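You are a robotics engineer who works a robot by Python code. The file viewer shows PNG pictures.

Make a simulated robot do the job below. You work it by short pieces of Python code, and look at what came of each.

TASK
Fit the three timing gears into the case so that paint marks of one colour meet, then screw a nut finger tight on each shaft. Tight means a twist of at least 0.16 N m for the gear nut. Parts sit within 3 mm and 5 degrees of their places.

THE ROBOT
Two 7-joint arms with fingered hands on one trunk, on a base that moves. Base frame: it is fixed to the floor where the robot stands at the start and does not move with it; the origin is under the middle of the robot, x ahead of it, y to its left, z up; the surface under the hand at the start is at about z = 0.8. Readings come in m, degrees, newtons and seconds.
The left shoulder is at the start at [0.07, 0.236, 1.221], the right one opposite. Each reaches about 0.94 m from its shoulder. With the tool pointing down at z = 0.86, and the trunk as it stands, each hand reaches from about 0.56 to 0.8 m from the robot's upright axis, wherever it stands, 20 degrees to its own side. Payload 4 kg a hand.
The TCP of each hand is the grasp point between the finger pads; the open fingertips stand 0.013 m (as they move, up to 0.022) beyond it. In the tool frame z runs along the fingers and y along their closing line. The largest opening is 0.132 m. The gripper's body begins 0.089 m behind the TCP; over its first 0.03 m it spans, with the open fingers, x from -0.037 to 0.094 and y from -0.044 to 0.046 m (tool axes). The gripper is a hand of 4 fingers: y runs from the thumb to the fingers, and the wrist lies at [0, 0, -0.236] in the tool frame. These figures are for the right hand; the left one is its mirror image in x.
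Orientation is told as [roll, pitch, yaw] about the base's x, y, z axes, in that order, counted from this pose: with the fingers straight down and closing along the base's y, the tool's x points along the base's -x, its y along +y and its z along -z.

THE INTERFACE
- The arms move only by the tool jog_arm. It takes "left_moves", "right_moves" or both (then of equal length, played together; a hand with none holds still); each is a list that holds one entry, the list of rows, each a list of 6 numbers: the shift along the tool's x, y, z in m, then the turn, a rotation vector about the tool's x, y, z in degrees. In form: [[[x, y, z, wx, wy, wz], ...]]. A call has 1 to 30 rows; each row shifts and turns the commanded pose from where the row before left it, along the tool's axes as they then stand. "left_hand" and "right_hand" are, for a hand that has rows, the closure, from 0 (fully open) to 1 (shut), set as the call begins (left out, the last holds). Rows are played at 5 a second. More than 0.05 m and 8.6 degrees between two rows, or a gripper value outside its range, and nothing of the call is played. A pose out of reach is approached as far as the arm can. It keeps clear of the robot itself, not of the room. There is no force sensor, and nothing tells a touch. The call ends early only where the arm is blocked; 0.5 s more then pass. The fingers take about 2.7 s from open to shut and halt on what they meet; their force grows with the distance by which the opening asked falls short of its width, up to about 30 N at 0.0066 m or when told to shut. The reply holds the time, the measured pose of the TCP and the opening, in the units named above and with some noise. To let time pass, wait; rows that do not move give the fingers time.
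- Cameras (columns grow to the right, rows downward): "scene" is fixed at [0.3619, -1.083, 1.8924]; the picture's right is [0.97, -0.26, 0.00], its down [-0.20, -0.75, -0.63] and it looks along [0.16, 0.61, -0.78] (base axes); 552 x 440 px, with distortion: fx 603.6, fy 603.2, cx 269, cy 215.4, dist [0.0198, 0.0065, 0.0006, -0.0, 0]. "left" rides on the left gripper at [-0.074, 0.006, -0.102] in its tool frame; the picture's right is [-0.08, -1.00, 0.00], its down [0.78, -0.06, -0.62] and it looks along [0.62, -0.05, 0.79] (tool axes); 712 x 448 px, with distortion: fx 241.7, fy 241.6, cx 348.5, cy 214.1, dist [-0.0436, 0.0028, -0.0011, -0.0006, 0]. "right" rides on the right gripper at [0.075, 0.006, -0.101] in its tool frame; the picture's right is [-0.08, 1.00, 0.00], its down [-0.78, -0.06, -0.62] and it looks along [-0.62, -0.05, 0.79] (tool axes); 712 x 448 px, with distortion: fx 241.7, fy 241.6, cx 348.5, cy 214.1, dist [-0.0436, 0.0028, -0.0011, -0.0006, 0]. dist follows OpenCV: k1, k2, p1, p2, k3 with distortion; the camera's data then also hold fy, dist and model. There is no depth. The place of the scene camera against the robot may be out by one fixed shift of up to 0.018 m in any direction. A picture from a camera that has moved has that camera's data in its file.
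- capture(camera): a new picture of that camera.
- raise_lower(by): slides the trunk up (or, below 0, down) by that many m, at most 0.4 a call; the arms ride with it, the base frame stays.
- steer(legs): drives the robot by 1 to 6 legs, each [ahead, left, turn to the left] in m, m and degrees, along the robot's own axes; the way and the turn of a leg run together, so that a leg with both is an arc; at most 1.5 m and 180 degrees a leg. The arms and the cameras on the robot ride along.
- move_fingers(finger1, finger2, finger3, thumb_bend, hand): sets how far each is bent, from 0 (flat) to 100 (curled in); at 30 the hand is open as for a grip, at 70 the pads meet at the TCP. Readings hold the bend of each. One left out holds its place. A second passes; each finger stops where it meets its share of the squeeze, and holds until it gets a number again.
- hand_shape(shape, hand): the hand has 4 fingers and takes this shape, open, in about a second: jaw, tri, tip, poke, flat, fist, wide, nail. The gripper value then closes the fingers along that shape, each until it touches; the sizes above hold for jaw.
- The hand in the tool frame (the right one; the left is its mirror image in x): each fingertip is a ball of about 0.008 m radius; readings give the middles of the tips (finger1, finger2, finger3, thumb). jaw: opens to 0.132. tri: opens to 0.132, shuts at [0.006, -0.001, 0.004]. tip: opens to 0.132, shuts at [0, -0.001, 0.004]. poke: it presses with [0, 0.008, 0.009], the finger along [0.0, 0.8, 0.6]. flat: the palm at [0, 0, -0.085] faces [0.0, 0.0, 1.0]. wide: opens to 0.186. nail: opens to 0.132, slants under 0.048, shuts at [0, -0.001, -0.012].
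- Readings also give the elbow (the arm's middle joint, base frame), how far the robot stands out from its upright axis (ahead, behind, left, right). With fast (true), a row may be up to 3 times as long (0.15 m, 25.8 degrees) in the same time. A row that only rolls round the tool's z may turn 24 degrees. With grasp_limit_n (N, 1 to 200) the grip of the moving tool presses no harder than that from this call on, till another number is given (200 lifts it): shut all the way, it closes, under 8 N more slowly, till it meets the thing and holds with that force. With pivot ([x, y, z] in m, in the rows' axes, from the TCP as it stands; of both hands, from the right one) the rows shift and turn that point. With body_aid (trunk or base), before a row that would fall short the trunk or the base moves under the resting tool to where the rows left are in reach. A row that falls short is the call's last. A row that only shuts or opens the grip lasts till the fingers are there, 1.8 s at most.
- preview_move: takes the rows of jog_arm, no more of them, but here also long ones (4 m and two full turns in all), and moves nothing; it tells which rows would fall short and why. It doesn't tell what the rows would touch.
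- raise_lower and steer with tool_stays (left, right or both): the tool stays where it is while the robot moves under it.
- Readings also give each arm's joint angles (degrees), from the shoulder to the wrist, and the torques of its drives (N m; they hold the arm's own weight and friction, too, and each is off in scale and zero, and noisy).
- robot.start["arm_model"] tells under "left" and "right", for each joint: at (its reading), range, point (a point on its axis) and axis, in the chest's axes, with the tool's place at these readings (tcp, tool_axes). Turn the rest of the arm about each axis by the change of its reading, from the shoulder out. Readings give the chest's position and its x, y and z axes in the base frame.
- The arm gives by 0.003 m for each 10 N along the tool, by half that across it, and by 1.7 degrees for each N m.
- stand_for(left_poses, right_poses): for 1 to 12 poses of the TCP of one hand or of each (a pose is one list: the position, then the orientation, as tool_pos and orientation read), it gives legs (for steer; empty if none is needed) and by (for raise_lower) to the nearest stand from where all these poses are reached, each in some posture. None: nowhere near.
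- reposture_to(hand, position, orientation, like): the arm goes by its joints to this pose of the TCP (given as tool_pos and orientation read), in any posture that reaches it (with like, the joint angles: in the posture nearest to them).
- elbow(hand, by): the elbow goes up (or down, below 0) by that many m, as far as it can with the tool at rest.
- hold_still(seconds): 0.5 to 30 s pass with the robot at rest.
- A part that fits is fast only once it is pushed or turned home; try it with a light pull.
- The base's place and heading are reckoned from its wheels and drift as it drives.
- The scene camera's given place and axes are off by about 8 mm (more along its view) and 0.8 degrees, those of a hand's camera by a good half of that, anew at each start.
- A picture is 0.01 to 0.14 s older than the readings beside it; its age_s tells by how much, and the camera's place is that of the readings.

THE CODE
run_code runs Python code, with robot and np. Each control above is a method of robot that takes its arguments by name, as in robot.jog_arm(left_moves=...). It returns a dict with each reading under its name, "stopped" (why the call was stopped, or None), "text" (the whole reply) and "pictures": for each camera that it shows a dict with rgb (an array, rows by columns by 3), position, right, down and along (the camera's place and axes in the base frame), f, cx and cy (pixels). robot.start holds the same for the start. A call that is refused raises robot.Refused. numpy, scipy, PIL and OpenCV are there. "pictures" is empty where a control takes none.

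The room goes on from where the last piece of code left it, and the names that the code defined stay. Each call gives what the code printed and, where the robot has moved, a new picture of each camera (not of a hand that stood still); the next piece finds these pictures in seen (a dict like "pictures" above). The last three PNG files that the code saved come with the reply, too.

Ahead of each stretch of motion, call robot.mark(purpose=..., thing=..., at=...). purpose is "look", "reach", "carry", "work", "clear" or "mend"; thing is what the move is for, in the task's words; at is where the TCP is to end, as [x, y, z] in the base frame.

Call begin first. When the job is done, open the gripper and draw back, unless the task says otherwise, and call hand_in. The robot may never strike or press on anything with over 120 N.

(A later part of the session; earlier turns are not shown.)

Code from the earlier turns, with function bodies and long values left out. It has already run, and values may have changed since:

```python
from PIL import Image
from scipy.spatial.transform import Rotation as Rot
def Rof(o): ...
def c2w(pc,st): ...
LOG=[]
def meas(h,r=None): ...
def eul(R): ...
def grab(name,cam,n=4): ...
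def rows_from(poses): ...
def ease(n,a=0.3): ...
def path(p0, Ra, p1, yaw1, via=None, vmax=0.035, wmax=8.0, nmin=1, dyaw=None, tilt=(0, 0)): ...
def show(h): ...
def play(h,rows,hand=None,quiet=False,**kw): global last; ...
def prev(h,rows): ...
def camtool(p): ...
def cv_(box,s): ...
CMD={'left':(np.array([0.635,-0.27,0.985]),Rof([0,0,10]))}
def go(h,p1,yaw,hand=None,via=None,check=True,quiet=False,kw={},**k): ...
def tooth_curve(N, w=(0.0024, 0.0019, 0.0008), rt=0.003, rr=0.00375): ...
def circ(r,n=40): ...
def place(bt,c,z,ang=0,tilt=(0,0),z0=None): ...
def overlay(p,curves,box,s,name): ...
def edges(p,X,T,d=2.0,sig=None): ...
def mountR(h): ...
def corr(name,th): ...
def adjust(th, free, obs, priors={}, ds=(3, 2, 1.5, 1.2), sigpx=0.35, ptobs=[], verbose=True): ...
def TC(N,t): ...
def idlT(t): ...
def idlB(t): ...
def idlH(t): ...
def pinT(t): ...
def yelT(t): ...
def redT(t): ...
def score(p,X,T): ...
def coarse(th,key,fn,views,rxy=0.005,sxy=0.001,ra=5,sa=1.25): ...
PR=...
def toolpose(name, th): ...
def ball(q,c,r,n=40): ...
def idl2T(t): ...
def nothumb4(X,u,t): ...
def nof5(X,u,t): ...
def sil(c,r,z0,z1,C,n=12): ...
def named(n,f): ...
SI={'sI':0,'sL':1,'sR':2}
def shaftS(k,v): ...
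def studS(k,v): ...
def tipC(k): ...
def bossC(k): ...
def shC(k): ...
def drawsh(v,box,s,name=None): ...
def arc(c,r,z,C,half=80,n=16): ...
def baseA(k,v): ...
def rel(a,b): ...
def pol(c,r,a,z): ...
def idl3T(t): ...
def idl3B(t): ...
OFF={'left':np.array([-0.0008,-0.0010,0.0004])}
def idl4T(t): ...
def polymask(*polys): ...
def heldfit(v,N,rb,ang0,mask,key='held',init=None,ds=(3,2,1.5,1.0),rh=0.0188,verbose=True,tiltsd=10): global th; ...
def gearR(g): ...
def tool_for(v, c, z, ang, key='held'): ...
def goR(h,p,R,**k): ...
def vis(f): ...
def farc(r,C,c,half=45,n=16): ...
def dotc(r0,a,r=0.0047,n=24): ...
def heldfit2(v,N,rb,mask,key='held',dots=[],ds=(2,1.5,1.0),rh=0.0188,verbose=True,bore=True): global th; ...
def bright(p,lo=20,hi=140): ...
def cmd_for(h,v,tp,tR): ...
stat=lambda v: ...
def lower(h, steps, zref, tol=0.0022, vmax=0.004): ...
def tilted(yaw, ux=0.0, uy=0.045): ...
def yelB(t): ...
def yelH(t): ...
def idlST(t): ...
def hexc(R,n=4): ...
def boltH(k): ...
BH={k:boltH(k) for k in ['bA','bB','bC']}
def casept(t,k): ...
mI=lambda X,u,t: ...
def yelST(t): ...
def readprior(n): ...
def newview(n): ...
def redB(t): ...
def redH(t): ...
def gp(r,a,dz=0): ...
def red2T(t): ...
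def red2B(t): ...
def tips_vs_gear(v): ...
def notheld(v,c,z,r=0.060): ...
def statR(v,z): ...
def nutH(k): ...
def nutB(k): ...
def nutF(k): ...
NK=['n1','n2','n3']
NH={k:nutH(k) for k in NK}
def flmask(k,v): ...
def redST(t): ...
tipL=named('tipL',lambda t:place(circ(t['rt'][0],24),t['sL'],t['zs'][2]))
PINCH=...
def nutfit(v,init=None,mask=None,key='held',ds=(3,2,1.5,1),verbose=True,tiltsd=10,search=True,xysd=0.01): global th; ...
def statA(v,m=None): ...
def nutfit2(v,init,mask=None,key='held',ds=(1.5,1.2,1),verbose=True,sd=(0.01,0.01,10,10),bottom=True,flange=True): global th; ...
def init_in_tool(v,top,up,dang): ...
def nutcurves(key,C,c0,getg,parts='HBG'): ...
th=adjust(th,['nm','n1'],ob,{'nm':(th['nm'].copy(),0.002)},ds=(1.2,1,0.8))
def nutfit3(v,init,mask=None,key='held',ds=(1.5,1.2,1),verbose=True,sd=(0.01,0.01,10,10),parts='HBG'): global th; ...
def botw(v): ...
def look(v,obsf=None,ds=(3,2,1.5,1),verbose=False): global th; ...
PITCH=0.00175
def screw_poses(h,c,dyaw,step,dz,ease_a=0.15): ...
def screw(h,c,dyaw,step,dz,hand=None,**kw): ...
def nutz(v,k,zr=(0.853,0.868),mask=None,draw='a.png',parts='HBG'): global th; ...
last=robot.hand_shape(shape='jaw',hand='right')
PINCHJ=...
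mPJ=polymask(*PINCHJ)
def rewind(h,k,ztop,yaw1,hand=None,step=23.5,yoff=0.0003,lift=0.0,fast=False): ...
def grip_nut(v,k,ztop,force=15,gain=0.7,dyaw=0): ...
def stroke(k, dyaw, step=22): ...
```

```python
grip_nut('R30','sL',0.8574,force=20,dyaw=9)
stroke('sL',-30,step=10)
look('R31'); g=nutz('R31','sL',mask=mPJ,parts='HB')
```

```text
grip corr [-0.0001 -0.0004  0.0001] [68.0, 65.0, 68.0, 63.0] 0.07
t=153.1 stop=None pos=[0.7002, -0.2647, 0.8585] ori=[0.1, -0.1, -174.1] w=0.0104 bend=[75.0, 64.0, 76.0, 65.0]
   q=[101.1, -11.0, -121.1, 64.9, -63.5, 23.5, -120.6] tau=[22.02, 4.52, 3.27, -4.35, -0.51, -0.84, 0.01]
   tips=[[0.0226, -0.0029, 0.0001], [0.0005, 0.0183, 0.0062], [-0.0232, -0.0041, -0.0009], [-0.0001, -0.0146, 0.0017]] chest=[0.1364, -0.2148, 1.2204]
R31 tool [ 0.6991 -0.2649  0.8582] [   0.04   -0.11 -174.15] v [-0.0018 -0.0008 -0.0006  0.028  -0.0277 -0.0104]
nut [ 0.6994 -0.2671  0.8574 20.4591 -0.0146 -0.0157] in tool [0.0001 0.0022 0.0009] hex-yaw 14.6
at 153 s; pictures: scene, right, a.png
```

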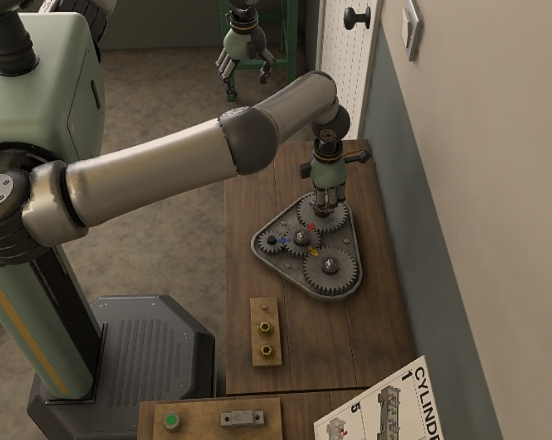

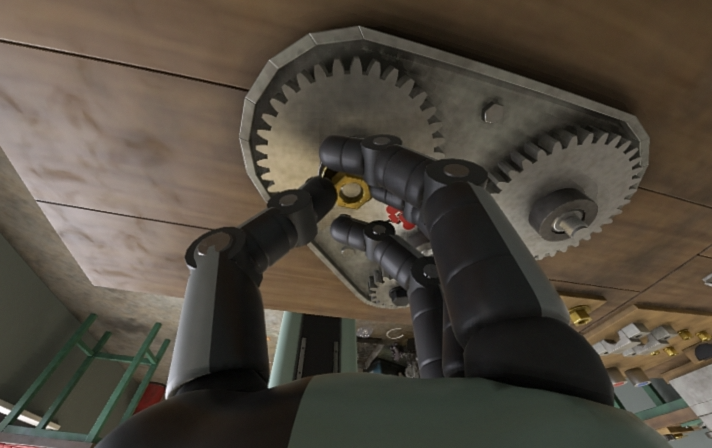

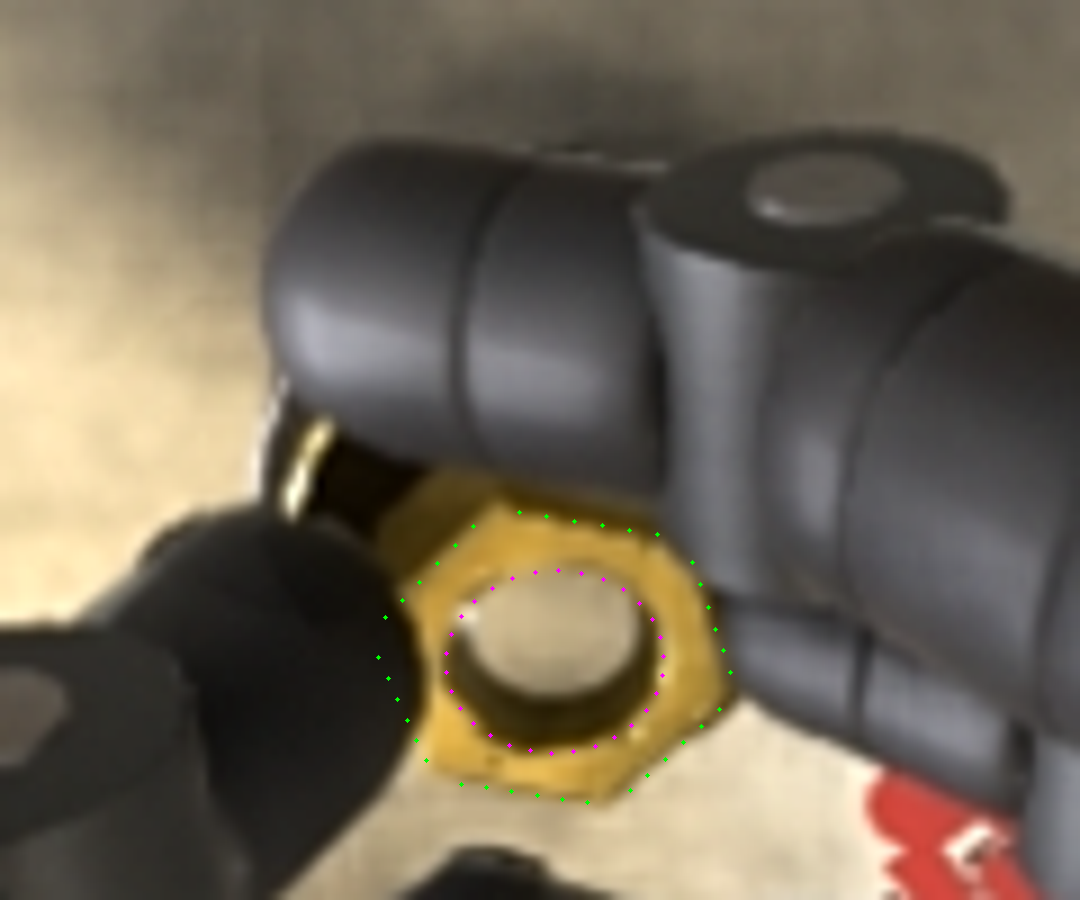

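```python
ims=[]
for v in ['R26','R28','R30']:
    g=nutz(v,'sL',parts='HB',draw=None); q=corr(v,th); C=q['position']
    cs=[f(th)[0] for f in nutcurves('held',C,th['sL'],lambda t:t['held'],'HB')]
    cs+=[tipL(th)[0],arc(th['redS'],0.0187,0.8410,C,90,30)[0],arc(th['sL'],0.0162,g[2]-0.0116,C,90,30)[0]]
    ims.append(overlay(bright(q,0,170),cs,(305,135,390,215),9,None))
Image.fromarray(np.hstack(ims)).save('a.png')
for l in LOG[-16:]: print(l['time'],l['right_orientation'][2],l['right_joint torques'][4:],l['right_bend'])
```

```text
nut [ 0.6994 -0.2672  0.8605 28.0247 -0.0002  0.0036] in tool [-0.0006 -0.0007  0.0012] hex-yaw 2.3
nut [ 0.6994 -0.2672  0.8591 28.0954  0.0001 -0.0247] in tool [-0.0015 -0.0004  0.0003] hex-yaw 0.9
nut [ 0.6994 -0.2672  0.8578 36.513   0.0352 -0.0269] in tool [-0.0003  0.0001  0.0005] hex-yaw 9.4
116.6 -139.9 [0.2, -0.29, -0.04] [27.0, 66.0, 26.0, 64.0]
117.1 -140.0 [0.29, -0.65, 0.04] [27.0, 66.0, 26.0, 64.0]
117.9 -140.0 [0.45, -1.09, -0.07] [27.0, 67.0, 26.0, 64.0]
120.6 135.4 [0.43, -0.61, 0.05] [27.0, 66.0, 26.0, 65.0]
124.3 -97.2 [0.71, -0.46, 0.09] [27.0, 67.0, 26.0, 64.0]
128.9 -154.3 [-0.2, 0.06, -0.03] [59.0, 59.0, 59.0, 60.0]
130.4 -154.5 [-0.16, -0.22, -0.07] [70.0, 65.0, 70.0, 64.0]
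134.3 -94.7 [0.44, -1.26, 0.06] [74.0, 64.0, 74.0, 65.0]
135.9 -94.6 [-0.13, -0.03, -0.02] [60.0, 59.0, 60.0, 58.0]
139.6 -152.9 [-0.09, 0.11, 0.02] [60.0, 59.0, 59.0, 59.0]
141.1 -153.0 [-0.08, 0.17, 0.01] [70.0, 65.0, 68.0, 64.0]
144.9 -93.5 [0.2, -0.85, 0.08] [76.0, 64.0, 74.0, 65.0]
146.6 -93.2 [-0.04, -0.02, 0.04] [60.0, 59.0, 60.0, 58.0]
150.3 -152.8 [-0.07, 0.02, 0.02] [60.0, 59.0, 60.0, 59.0]
151.8 -144.1 [-0.08, -0.09, 0.07] [68.0, 65.0, 68.0, 63.0]
153.1 -174.1 [-0.51, -0.84, 0.01] [75.0, 64.0, 76.0, 65.0]
at 153 s; pictures: none, as the robot has not moved
```

View /workdir/runs/start0/a.png

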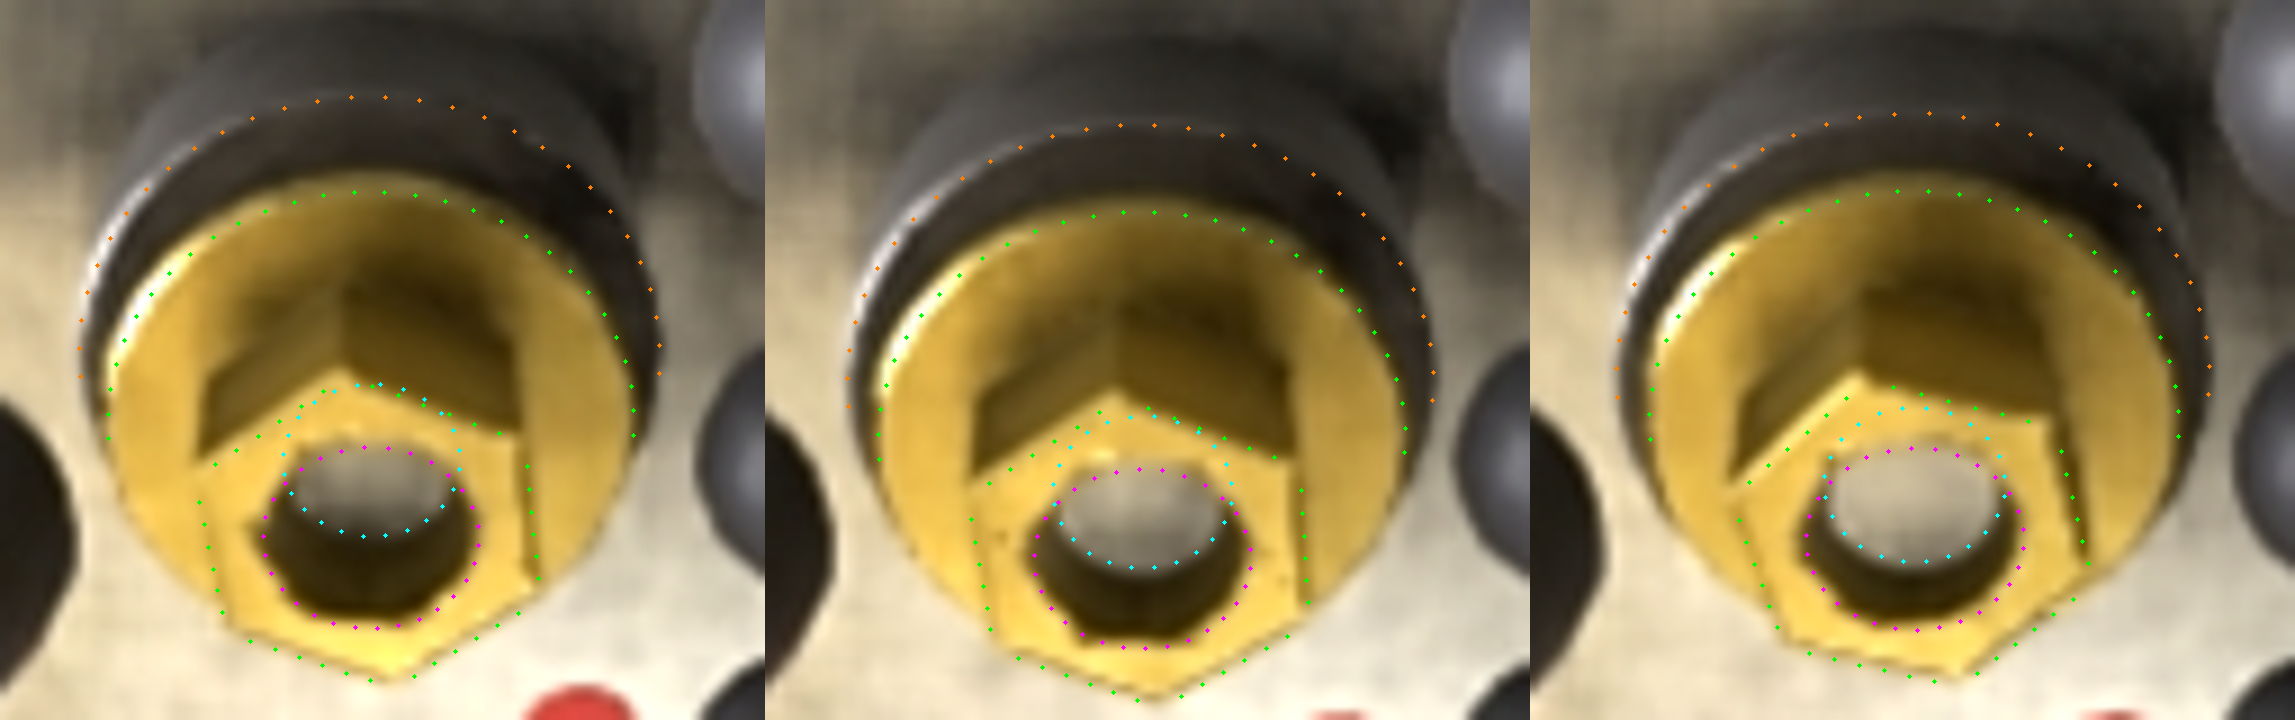

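```python
ims=[]
for v,k,box in [('R12','sI',(115,0,245,110)),('R12','sR',(0,110,110,220)),('R14','sR',(15,130,125,240))]:
    q=corr(v,th); C=q['position']; r=th['rs'][SI[k]]
    cs=[arc(th[k],0.0057,0.841,C,90,20)[0],place(circ(r-0.0015,40),th[k],0.841)[0],place(circ(0.0054,24),th[k],0.8519)[0],place(circ(0.0187,50),th[k],0.841)[0]]
    ims.append(overlay(bright(q,0,200),cs,box,7,None))
Image.fromarray(np.hstack(ims)).save('a.png')
ims=[]
for v,box in [('R8',(295,305,395,355)),('R9',(295,285,395,335))]:
    if v=='R8':
        th=adjust(th,['v_R8'],[('R8',yelST,polymask([(150,230),(260,190),(300,300),(140,400)])),('R8',BH['bC'])],PR,ds=(2.5,1.5,1),verbose=False)
    q=corr(v,th); C=q['position']; cs=[np.vstack([NH[k](th)[0] for k in NK])]+[np.vstack([arc(th[k],0.0162,z,C,90,16)[0] for k in NK]) for z in (0.811,0.808)]
    ims.append(overlay(bright(q,0,200),cs,box,16,None))
Image.fromarray(np.vstack(ims)).save('b.png')
from IPython.display import Image as _I
```

```text
Traceback (most recent call last):
  File "code83", line 15, in <module>
    from IPython.display import Image as _I
ModuleNotFoundError: No module named 'IPython'
at 153 s; pictures: b.png
```

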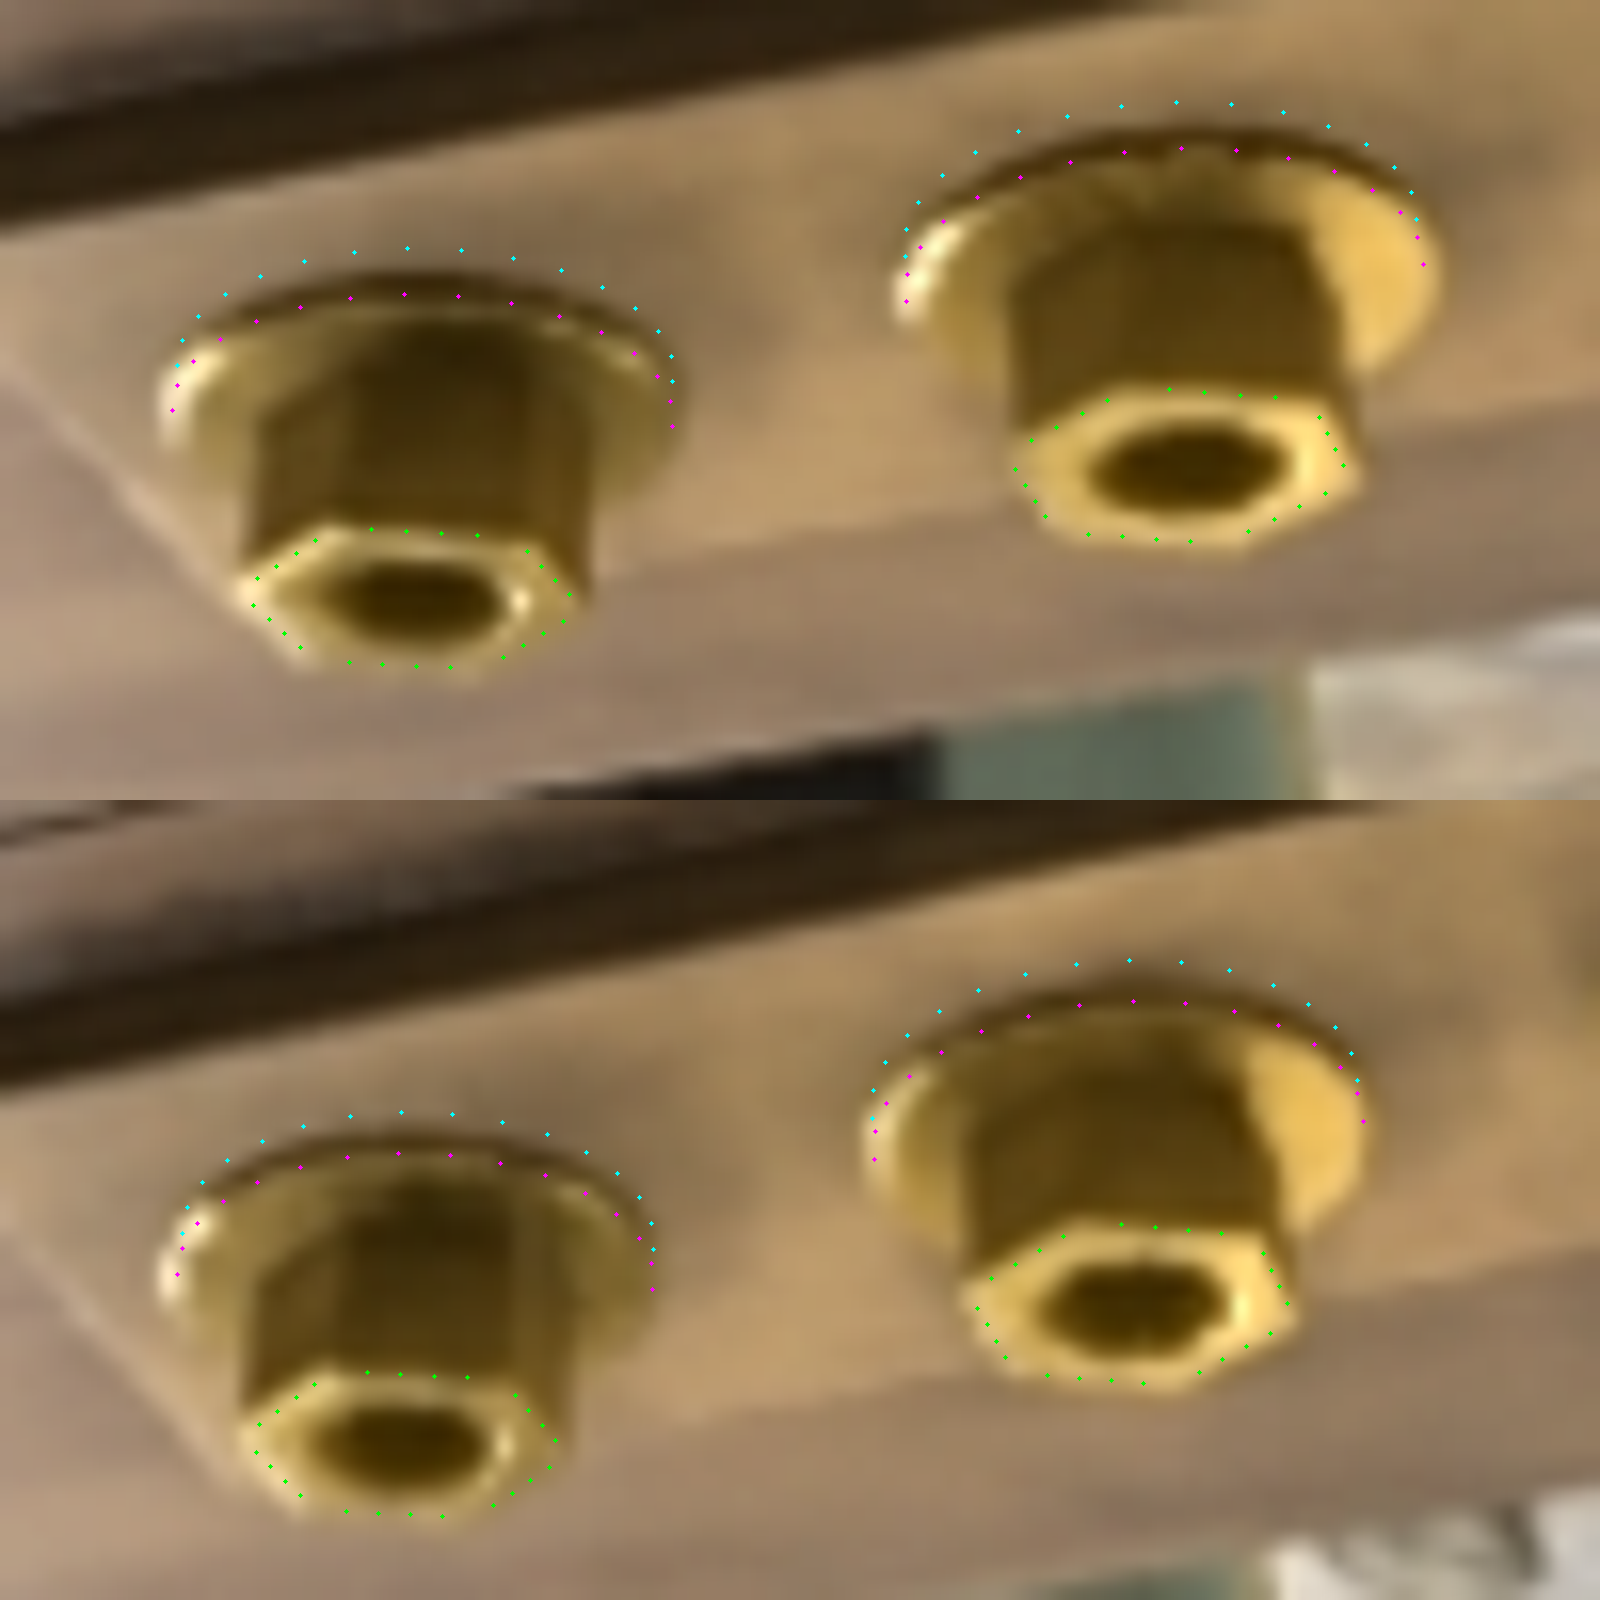

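View /workdir/runs/start0/b.png

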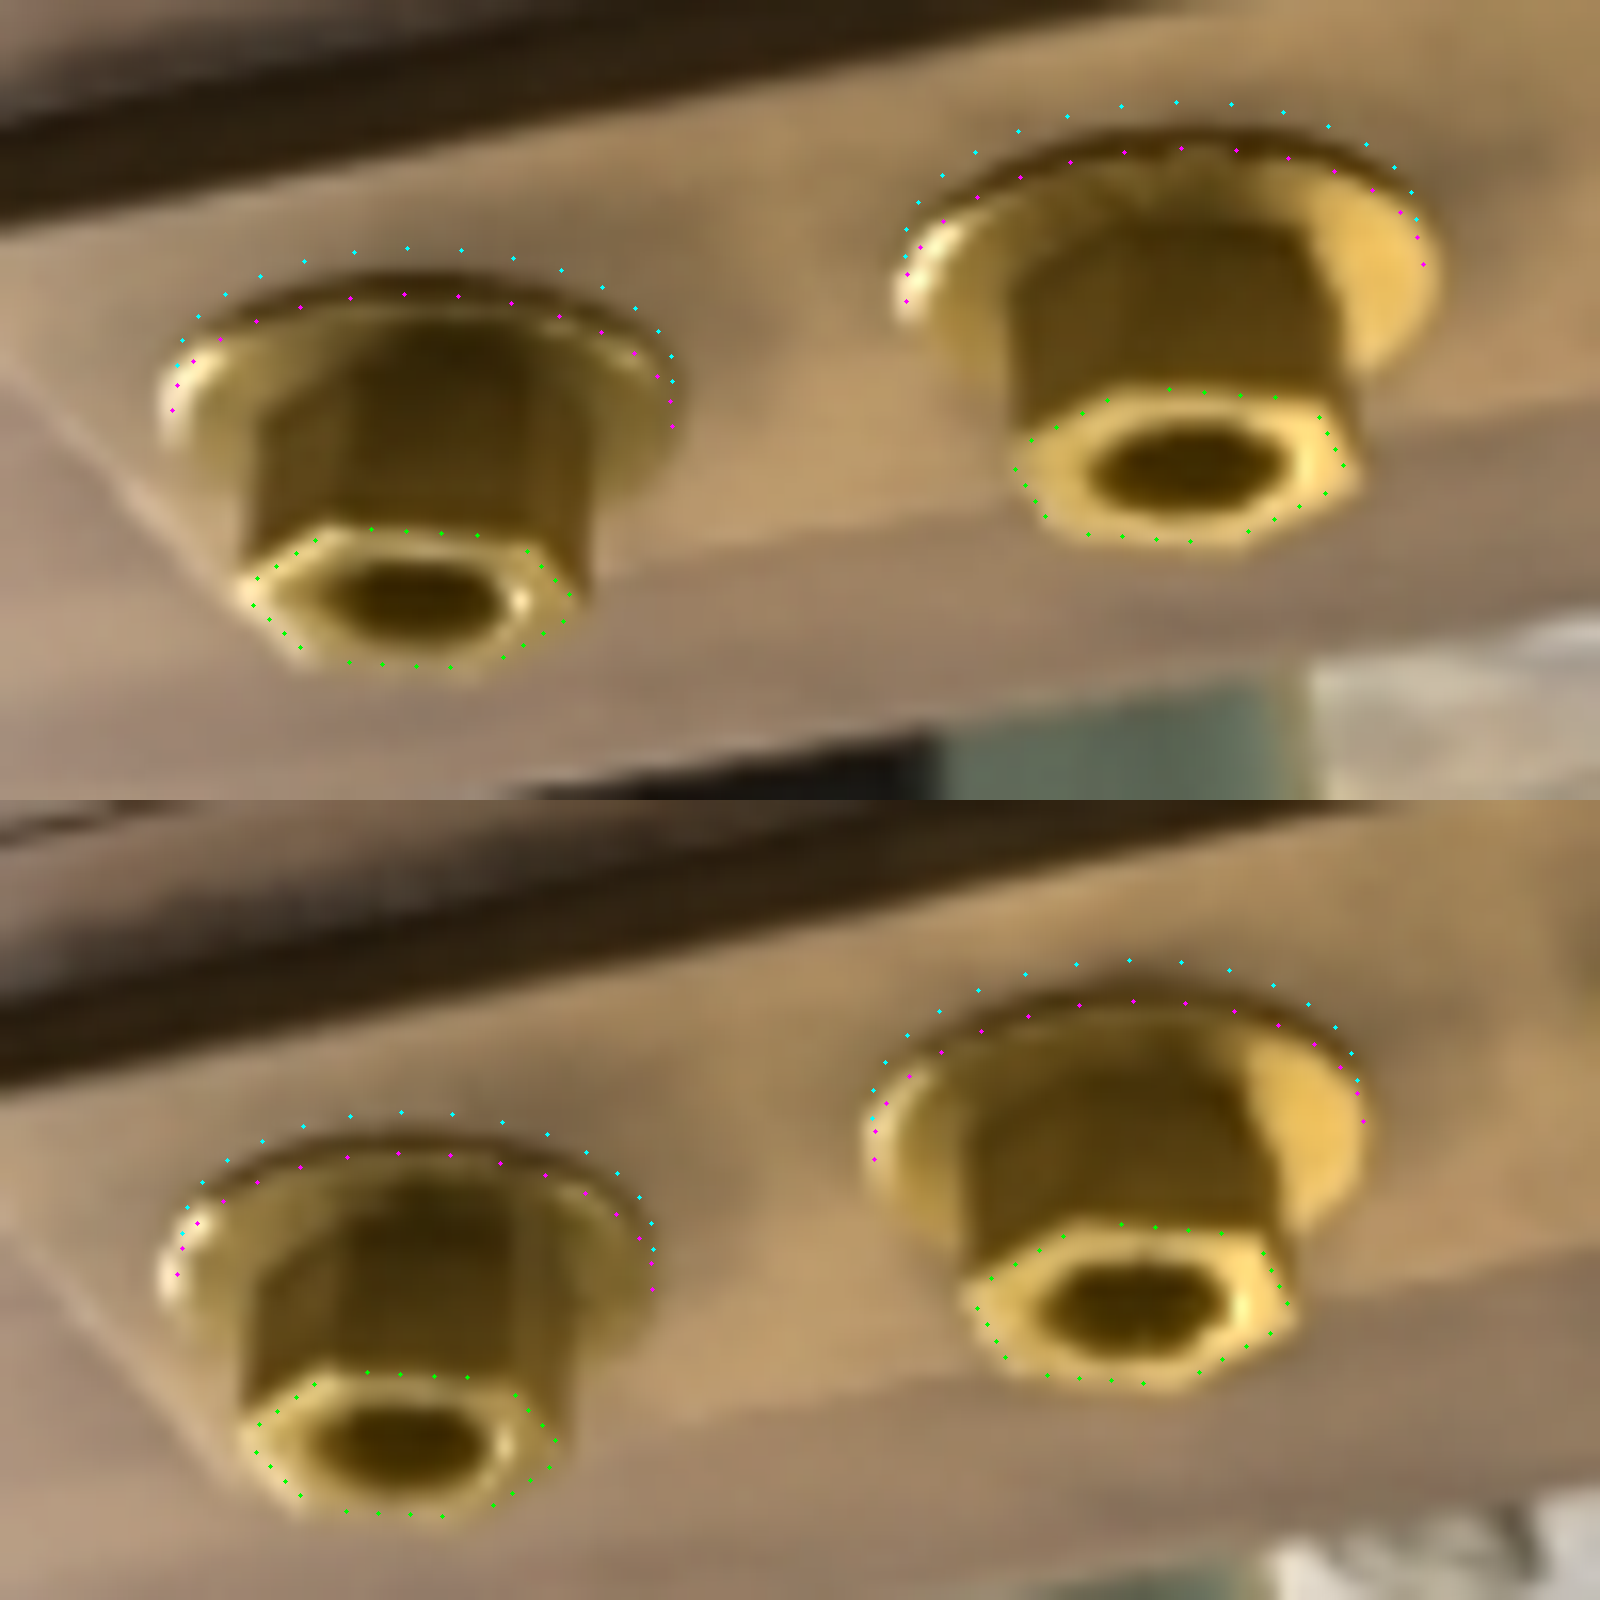

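View /workdir/runs/start0/a.png

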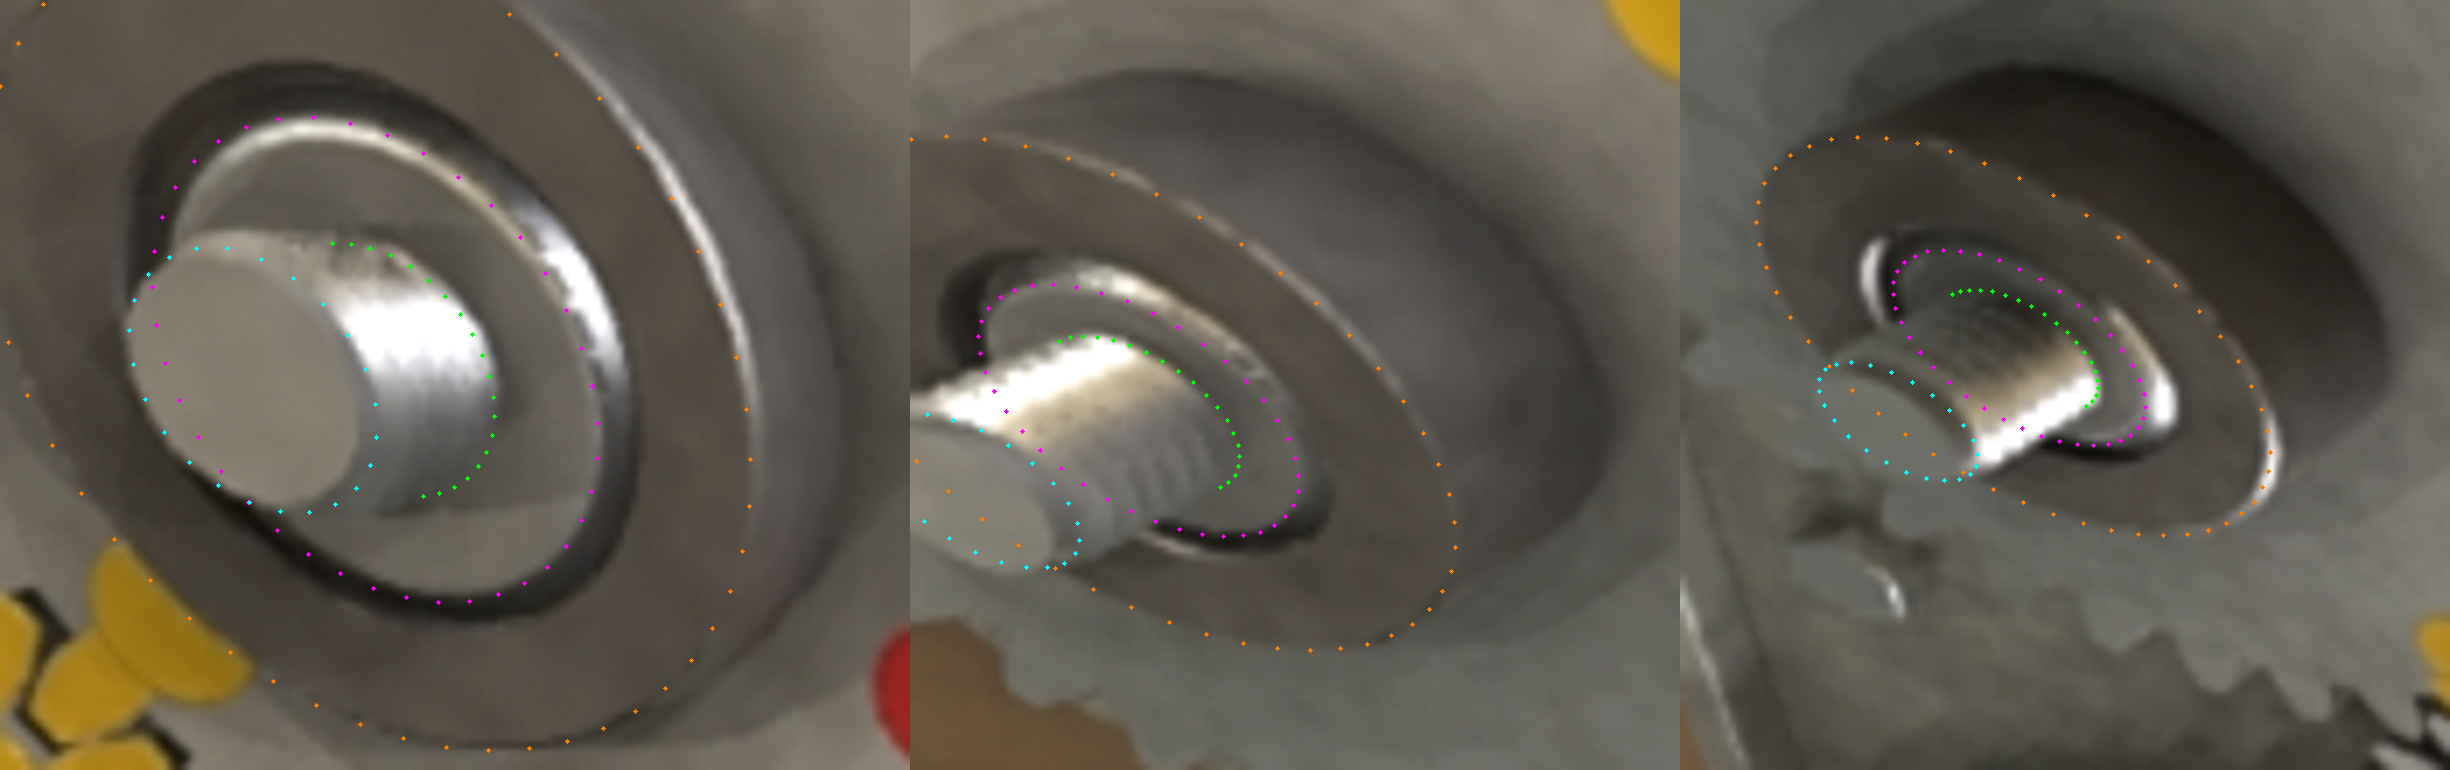

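```python
stroke('sL',-24,step=10)
look('R32'); g=nutz('R32','sL',mask=mPJ,parts='HB')
```

```text
t=154.3 stop=None pos=[0.7014, -0.266, 0.8606] ori=[0.2, 0.0, 161.5] w=0.0092 bend=[75.0, 64.0, 76.0, 65.0]
   q=[98.5, -10.0, -116.3, 63.0, -68.4, 19.6, -99.8] tau=[21.15, 4.16, 3.44, -2.73, -1.04, -0.24, 0.1]
   tips=[[0.0226, -0.0029, 0.0001], [0.0005, 0.0183, 0.0062], [-0.0225, -0.0053, 0.0001], [-0.0001, -0.0146, 0.0017]] chest=[0.137, -0.2148, 1.2215]
R32 tool [ 0.6999 -0.2653  0.8585] [  0.09  -0.08 161.53] v [-0.0005  0.0006  0.0002  0.0233  0.0105  0.1072]
nut [ 0.6994 -0.2672  0.8573 52.1217  0.0069 -0.0346] in tool [0.0002 0.002  0.0012] hex-yaw 10.6
at 154 s; pictures: scene, right, a.png
```

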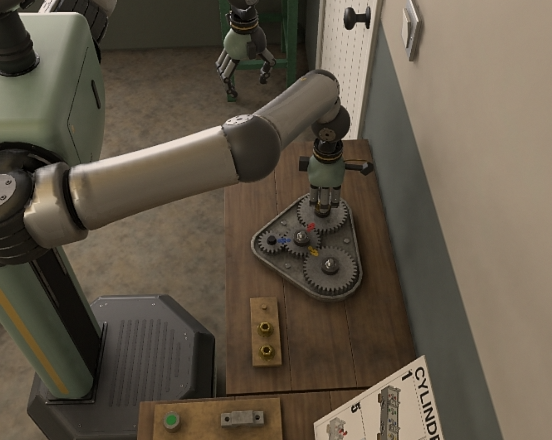

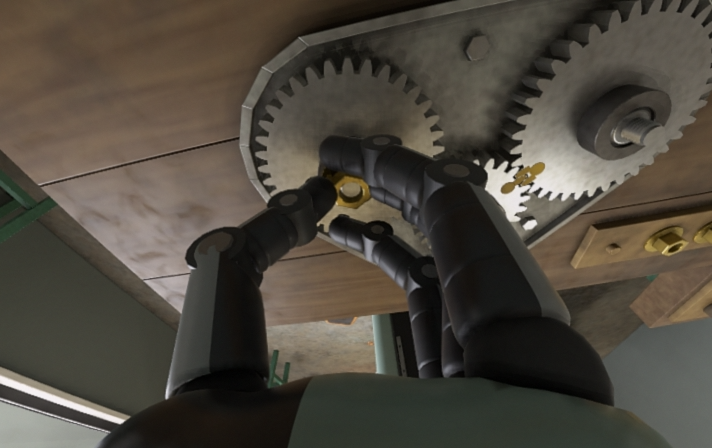

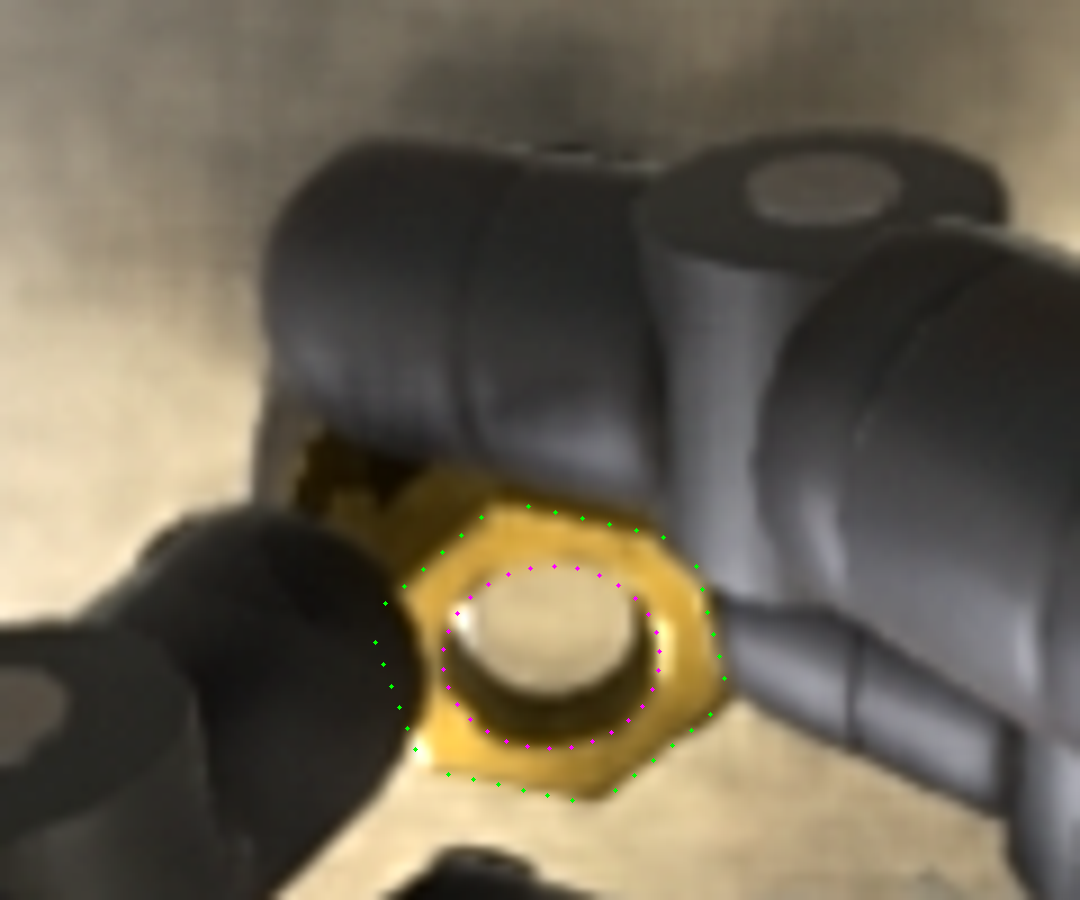

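```python
stroke('sL',-262)
look('R33'); g=nutz('R33','sL',mask=mPJ,parts='HB',zr=(0.852,0.860))
```

```text
t=157.6 stop=None pos=[0.6985, -0.2665, 0.8581] ori=[-0.5, -0.2, -100.4] w=0.0084 bend=[76.0, 65.0, 76.0, 65.0]
   q=[94.1, -9.1, -108.6, 59.6, -75.5, 13.5, 156.9] tau=[21.96, 2.81, 4.8, -3.1, 0.82, -1.46, 0.13]
   tips=[[0.0232, -0.0043, 0.0008], [-0.0002, 0.0157, 0.0057], [-0.0225, -0.0053, 0.0001], [-0.0001, -0.0146, 0.0017]] chest=[0.1355, -0.2159, 1.2207]
R33 tool [ 0.698  -0.2672  0.8586] [  -0.54   -0.21 -100.35] v [-0.0001 -0.0013 -0.0009 -0.0019  0.0318  0.0877]
nut [ 0.6995 -0.2673  0.8558 26.1357  0.0278 -0.0131] in tool [0.0002 0.0015 0.0027] hex-yaw 6.5
at 158 s; pictures: scene, right, a.png
```

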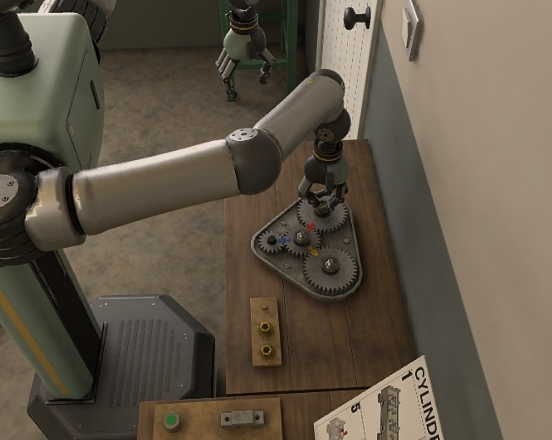

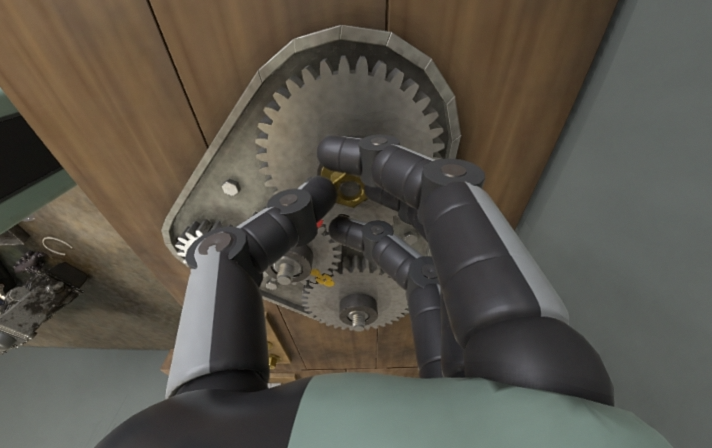

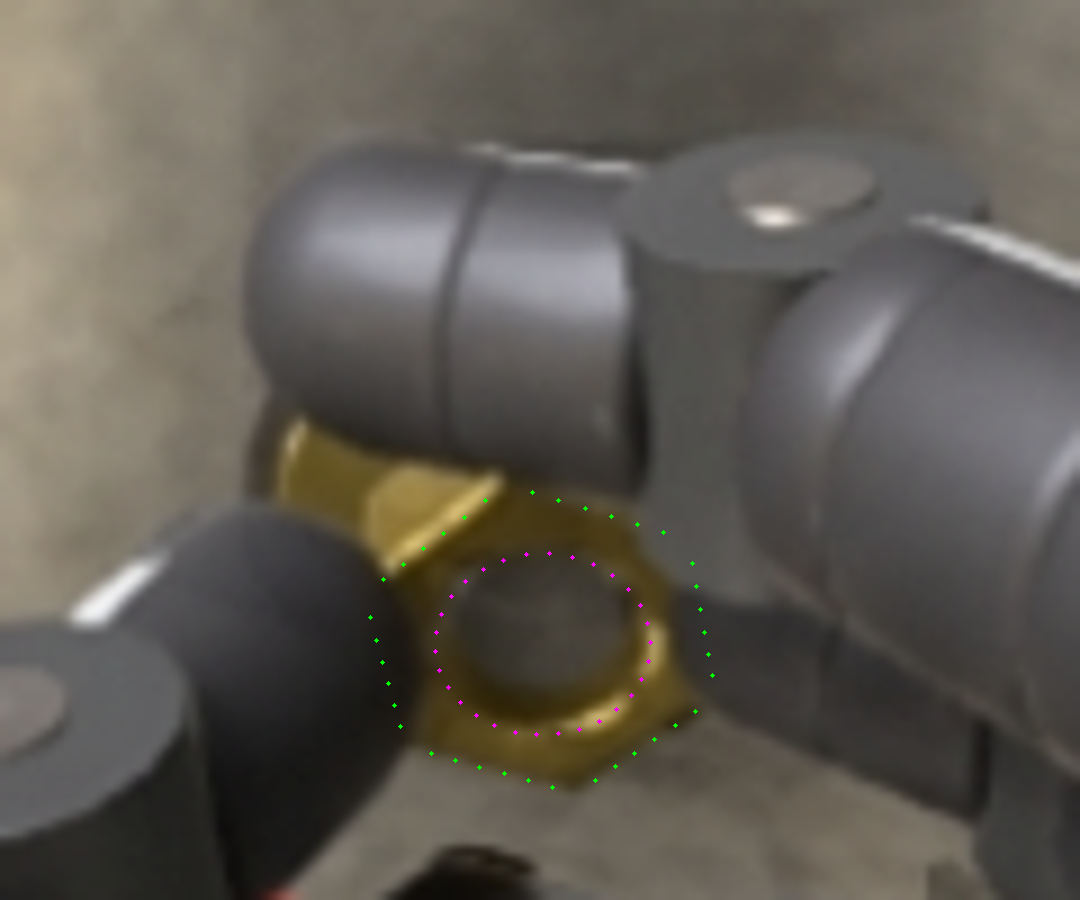

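```python
def rewind(h,k,ztop,yaw1,hand=None,step=23.5,yoff=0.0006,uy=0.0,dzt=0.0011,lift=0.0):
    p0,R0_=CMD[h]; e0=eul(R0_); dy=(yaw1-e0[2])%360
    if dy<30: dy+=360
    for n in range(3,40):
        s=ease(n,0.2)
        if np.diff(s).max()*dy<=step: break
    r1=np.degrees(np.arctan(uy)); P_=[]; a0=p0+OFF[h]-np.r_[th[k][:2],0]; l0=Rof([0,0,e0[2]]).T@np.r_[a0[:2],0]
    for x in s:
        R=Rof([e0[0]*(1-x)+r1*x,e0[1]*(1-x),e0[2]+dy*x]); l=l0*(1-x)+np.array([0,yoff,0])*x; w=Rof([0,0,e0[2]+dy*x])@l
        P_.append((np.r_[th[k][:2]+w[:2],a0[2]*(1-x)+(ztop+dzt)*x+lift*np.sin(np.pi*x)]-OFF[h],R))
    rows=rows_from(P_)
    try: play(h,rows,hand=hand)
    except robot.Refused as e: print('refused:',e); play(h,rows,hand=hand,fast=True)
    CMD[h]=P_[-1]; print('rows',len(rows),'turn',round(dy,1))
play('right',[[0]*6],hand=0.73,quiet=True)
rewind('right','sL',0.8558,206,uy=0.07,lift=0.001)
look('R34'); nutz('R34','sL',parts='HB',zr=(0.852,0.860))
```

```text
t=162.9 stop=None pos=[0.701, -0.2663, 0.8574] ori=[4.0, -0.3, -153.7] w=0.0353 bend=[60.0, 59.0, 60.0, 59.0]
   q=[104.0, -14.2, -125.6, 66.0, -61.5, 24.6, -137.1] tau=[21.27, 3.3, 4.06, -3.87, -0.15, -0.01, 0.02]
   tips=[[0.0232, 0.0247, 0.005], [0.0005, 0.0266, 0.0053], [-0.0237, 0.0252, 0.0046], [0.0004, -0.0281, 0.004]] chest=[0.1367, -0.2146, 1.2176]
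rows 16 turn 306.0
R34 tool [ 0.7    -0.2673  0.8567] [   4.02   -0.26 -153.69] v [-0.0011  0.0004 -0.0004  0.027  -0.0424  0.1013]
nut [ 0.6994 -0.2672  0.8561 26.4724 -0.0029 -0.048 ] in tool [-0.0005 -0.0004  0.0006] hex-yaw 0.2
at 163 s; pictures: scene, right, a.png
```

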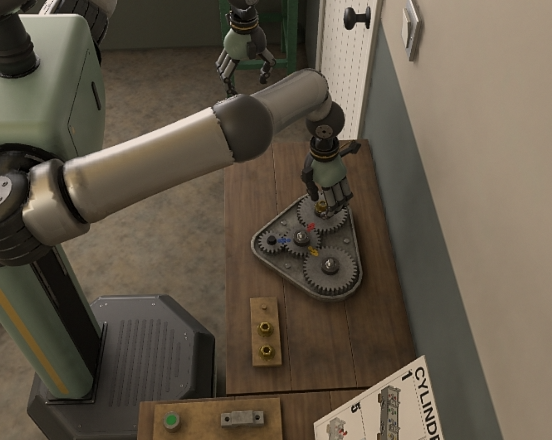

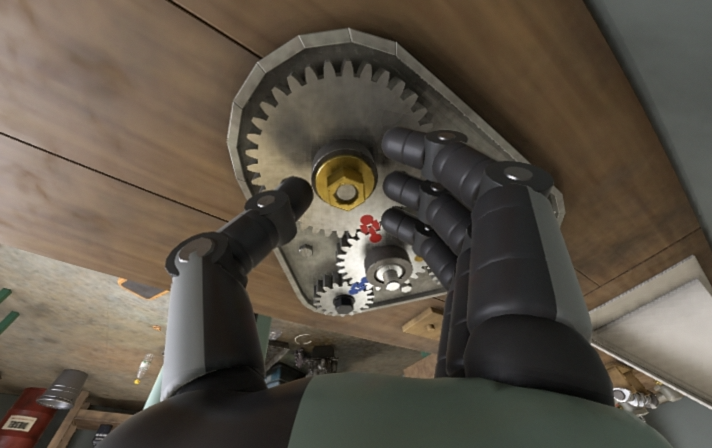

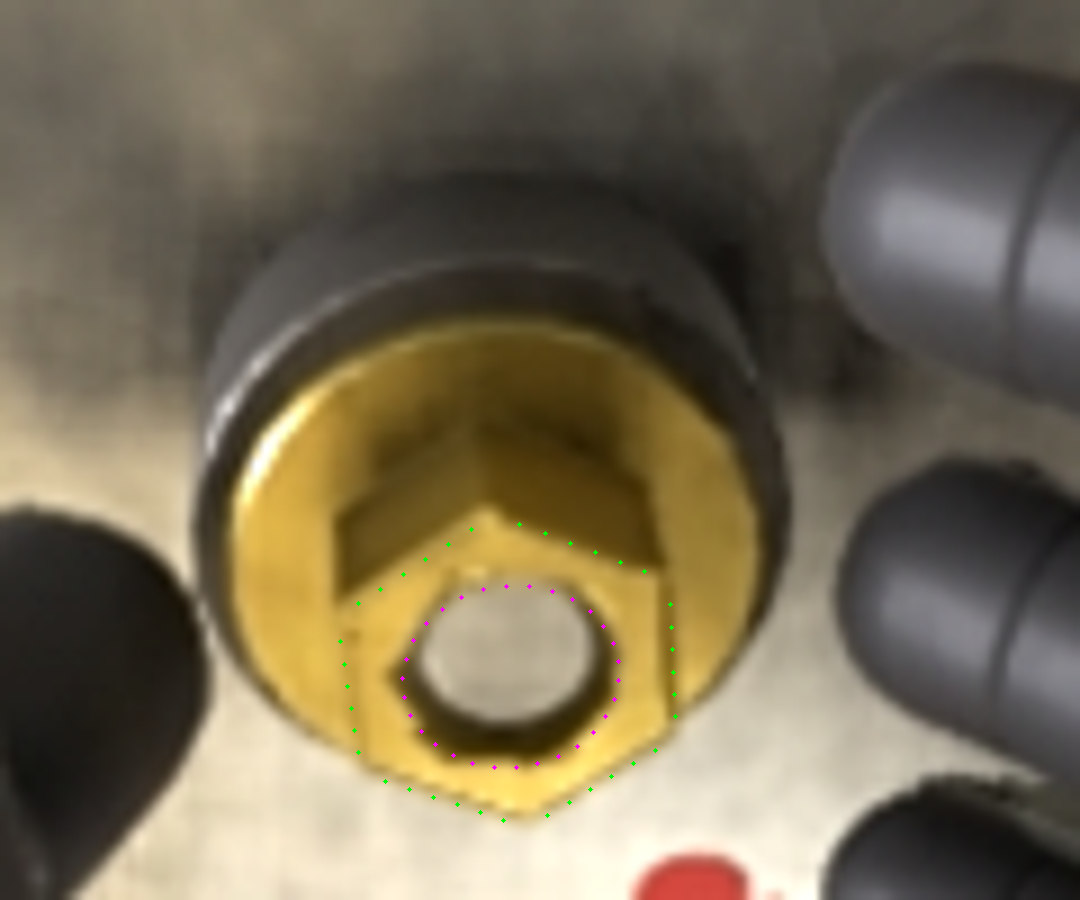

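```python
import inspect
robot.mark(purpose='work',thing='gear nut',at=[0.6994,-0.2672,0.856])
def tau(n=12):
    T=[]
    for i in range(n):
        r=robot.capture(camera='right')
        if 'right_joint torques' not in r: return None
        T.append(r['right_joint torques'])
    T=np.array(T); return T.mean(0).round(3),T.std(0).round(3)
print('free',tau())
grip_nut('R34','sL',0.8561,force=25,gain=0.7)
print('gripped',tau())
def stroke2(k,dyaw,step=22,press=0.0,pitch=True):
    p0,R0_=CMD['right']; P_=screw_poses('right',th[k],dyaw,step,(PITCH*dyaw/360 if pitch else 0),0.2); n=len(P_)-1; out=[]
    for i,(p,R) in enumerate(P_):
        nom=np.r_[th[k][:2],0]+R@[0,0.0003,0]-OFF['right']; w=min(1,i/max(n,12)*2); out.append((np.r_[p[:2]*(1-w)+nom[:2]*w,p[2]-press*min(1,i/3)],R))
    play('right',rows_from(out)); CMD['right']=out[-1]
stroke2('sL',-100,step=20,press=0.001)
print('after',tau(),last['right_bend'],last['right_fingertips'])
look('R35'); g=nutz('R35','sL',zr=(0.852,0.859),mask=mPJ,parts='HB')
```

```text
free None
grip corr [-0.0003 -0.0002  0.0004] [76.0, 63.0, 76.0, 67.0] 0.09
gripped None
t=166.8 stop=None pos=[0.7033, -0.2675, 0.8572] ori=[4.1, 0.3, 106.2] w=0.0065 bend=[76.0, 64.0, 76.0, 67.0]
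   q=[95.4, -14.6, -115.4, 51.5, -75.1, 22.6, -52.5] tau=[18.97, 0.14, 3.98, -1.15, -1.17, 1.63, 0.01]
   tips=[[0.0228, -0.0055, -0.0013], [0.0004, 0.0176, 0.0062], [-0.0236, -0.0055, -0.0005], [0.0001, -0.0117, 0.0015]] chest=[0.1381, -0.2151, 1.2231]
after None [76.0, 64.0, 76.0, 67.0] [[0.0228, -0.0055, -0.0013], [0.0004, 0.0176, 0.0062], [-0.0236, -0.0055, -0.0005], [0.0001, -0.0117, 0.0015]]
R35 tool [ 0.7032 -0.2661  0.8566] [  4.05   0.28 106.25] v [ 0.0007  0.0004 -0.0017  0.0333 -0.1234 -0.0217]
nut [ 0.6994 -0.2673  0.8552 49.1658  0.0113 -0.0063] in tool [-0.      0.0039  0.0017] hex-yaw 2.9
at 167 s; pictures: scene, right, a.png
```

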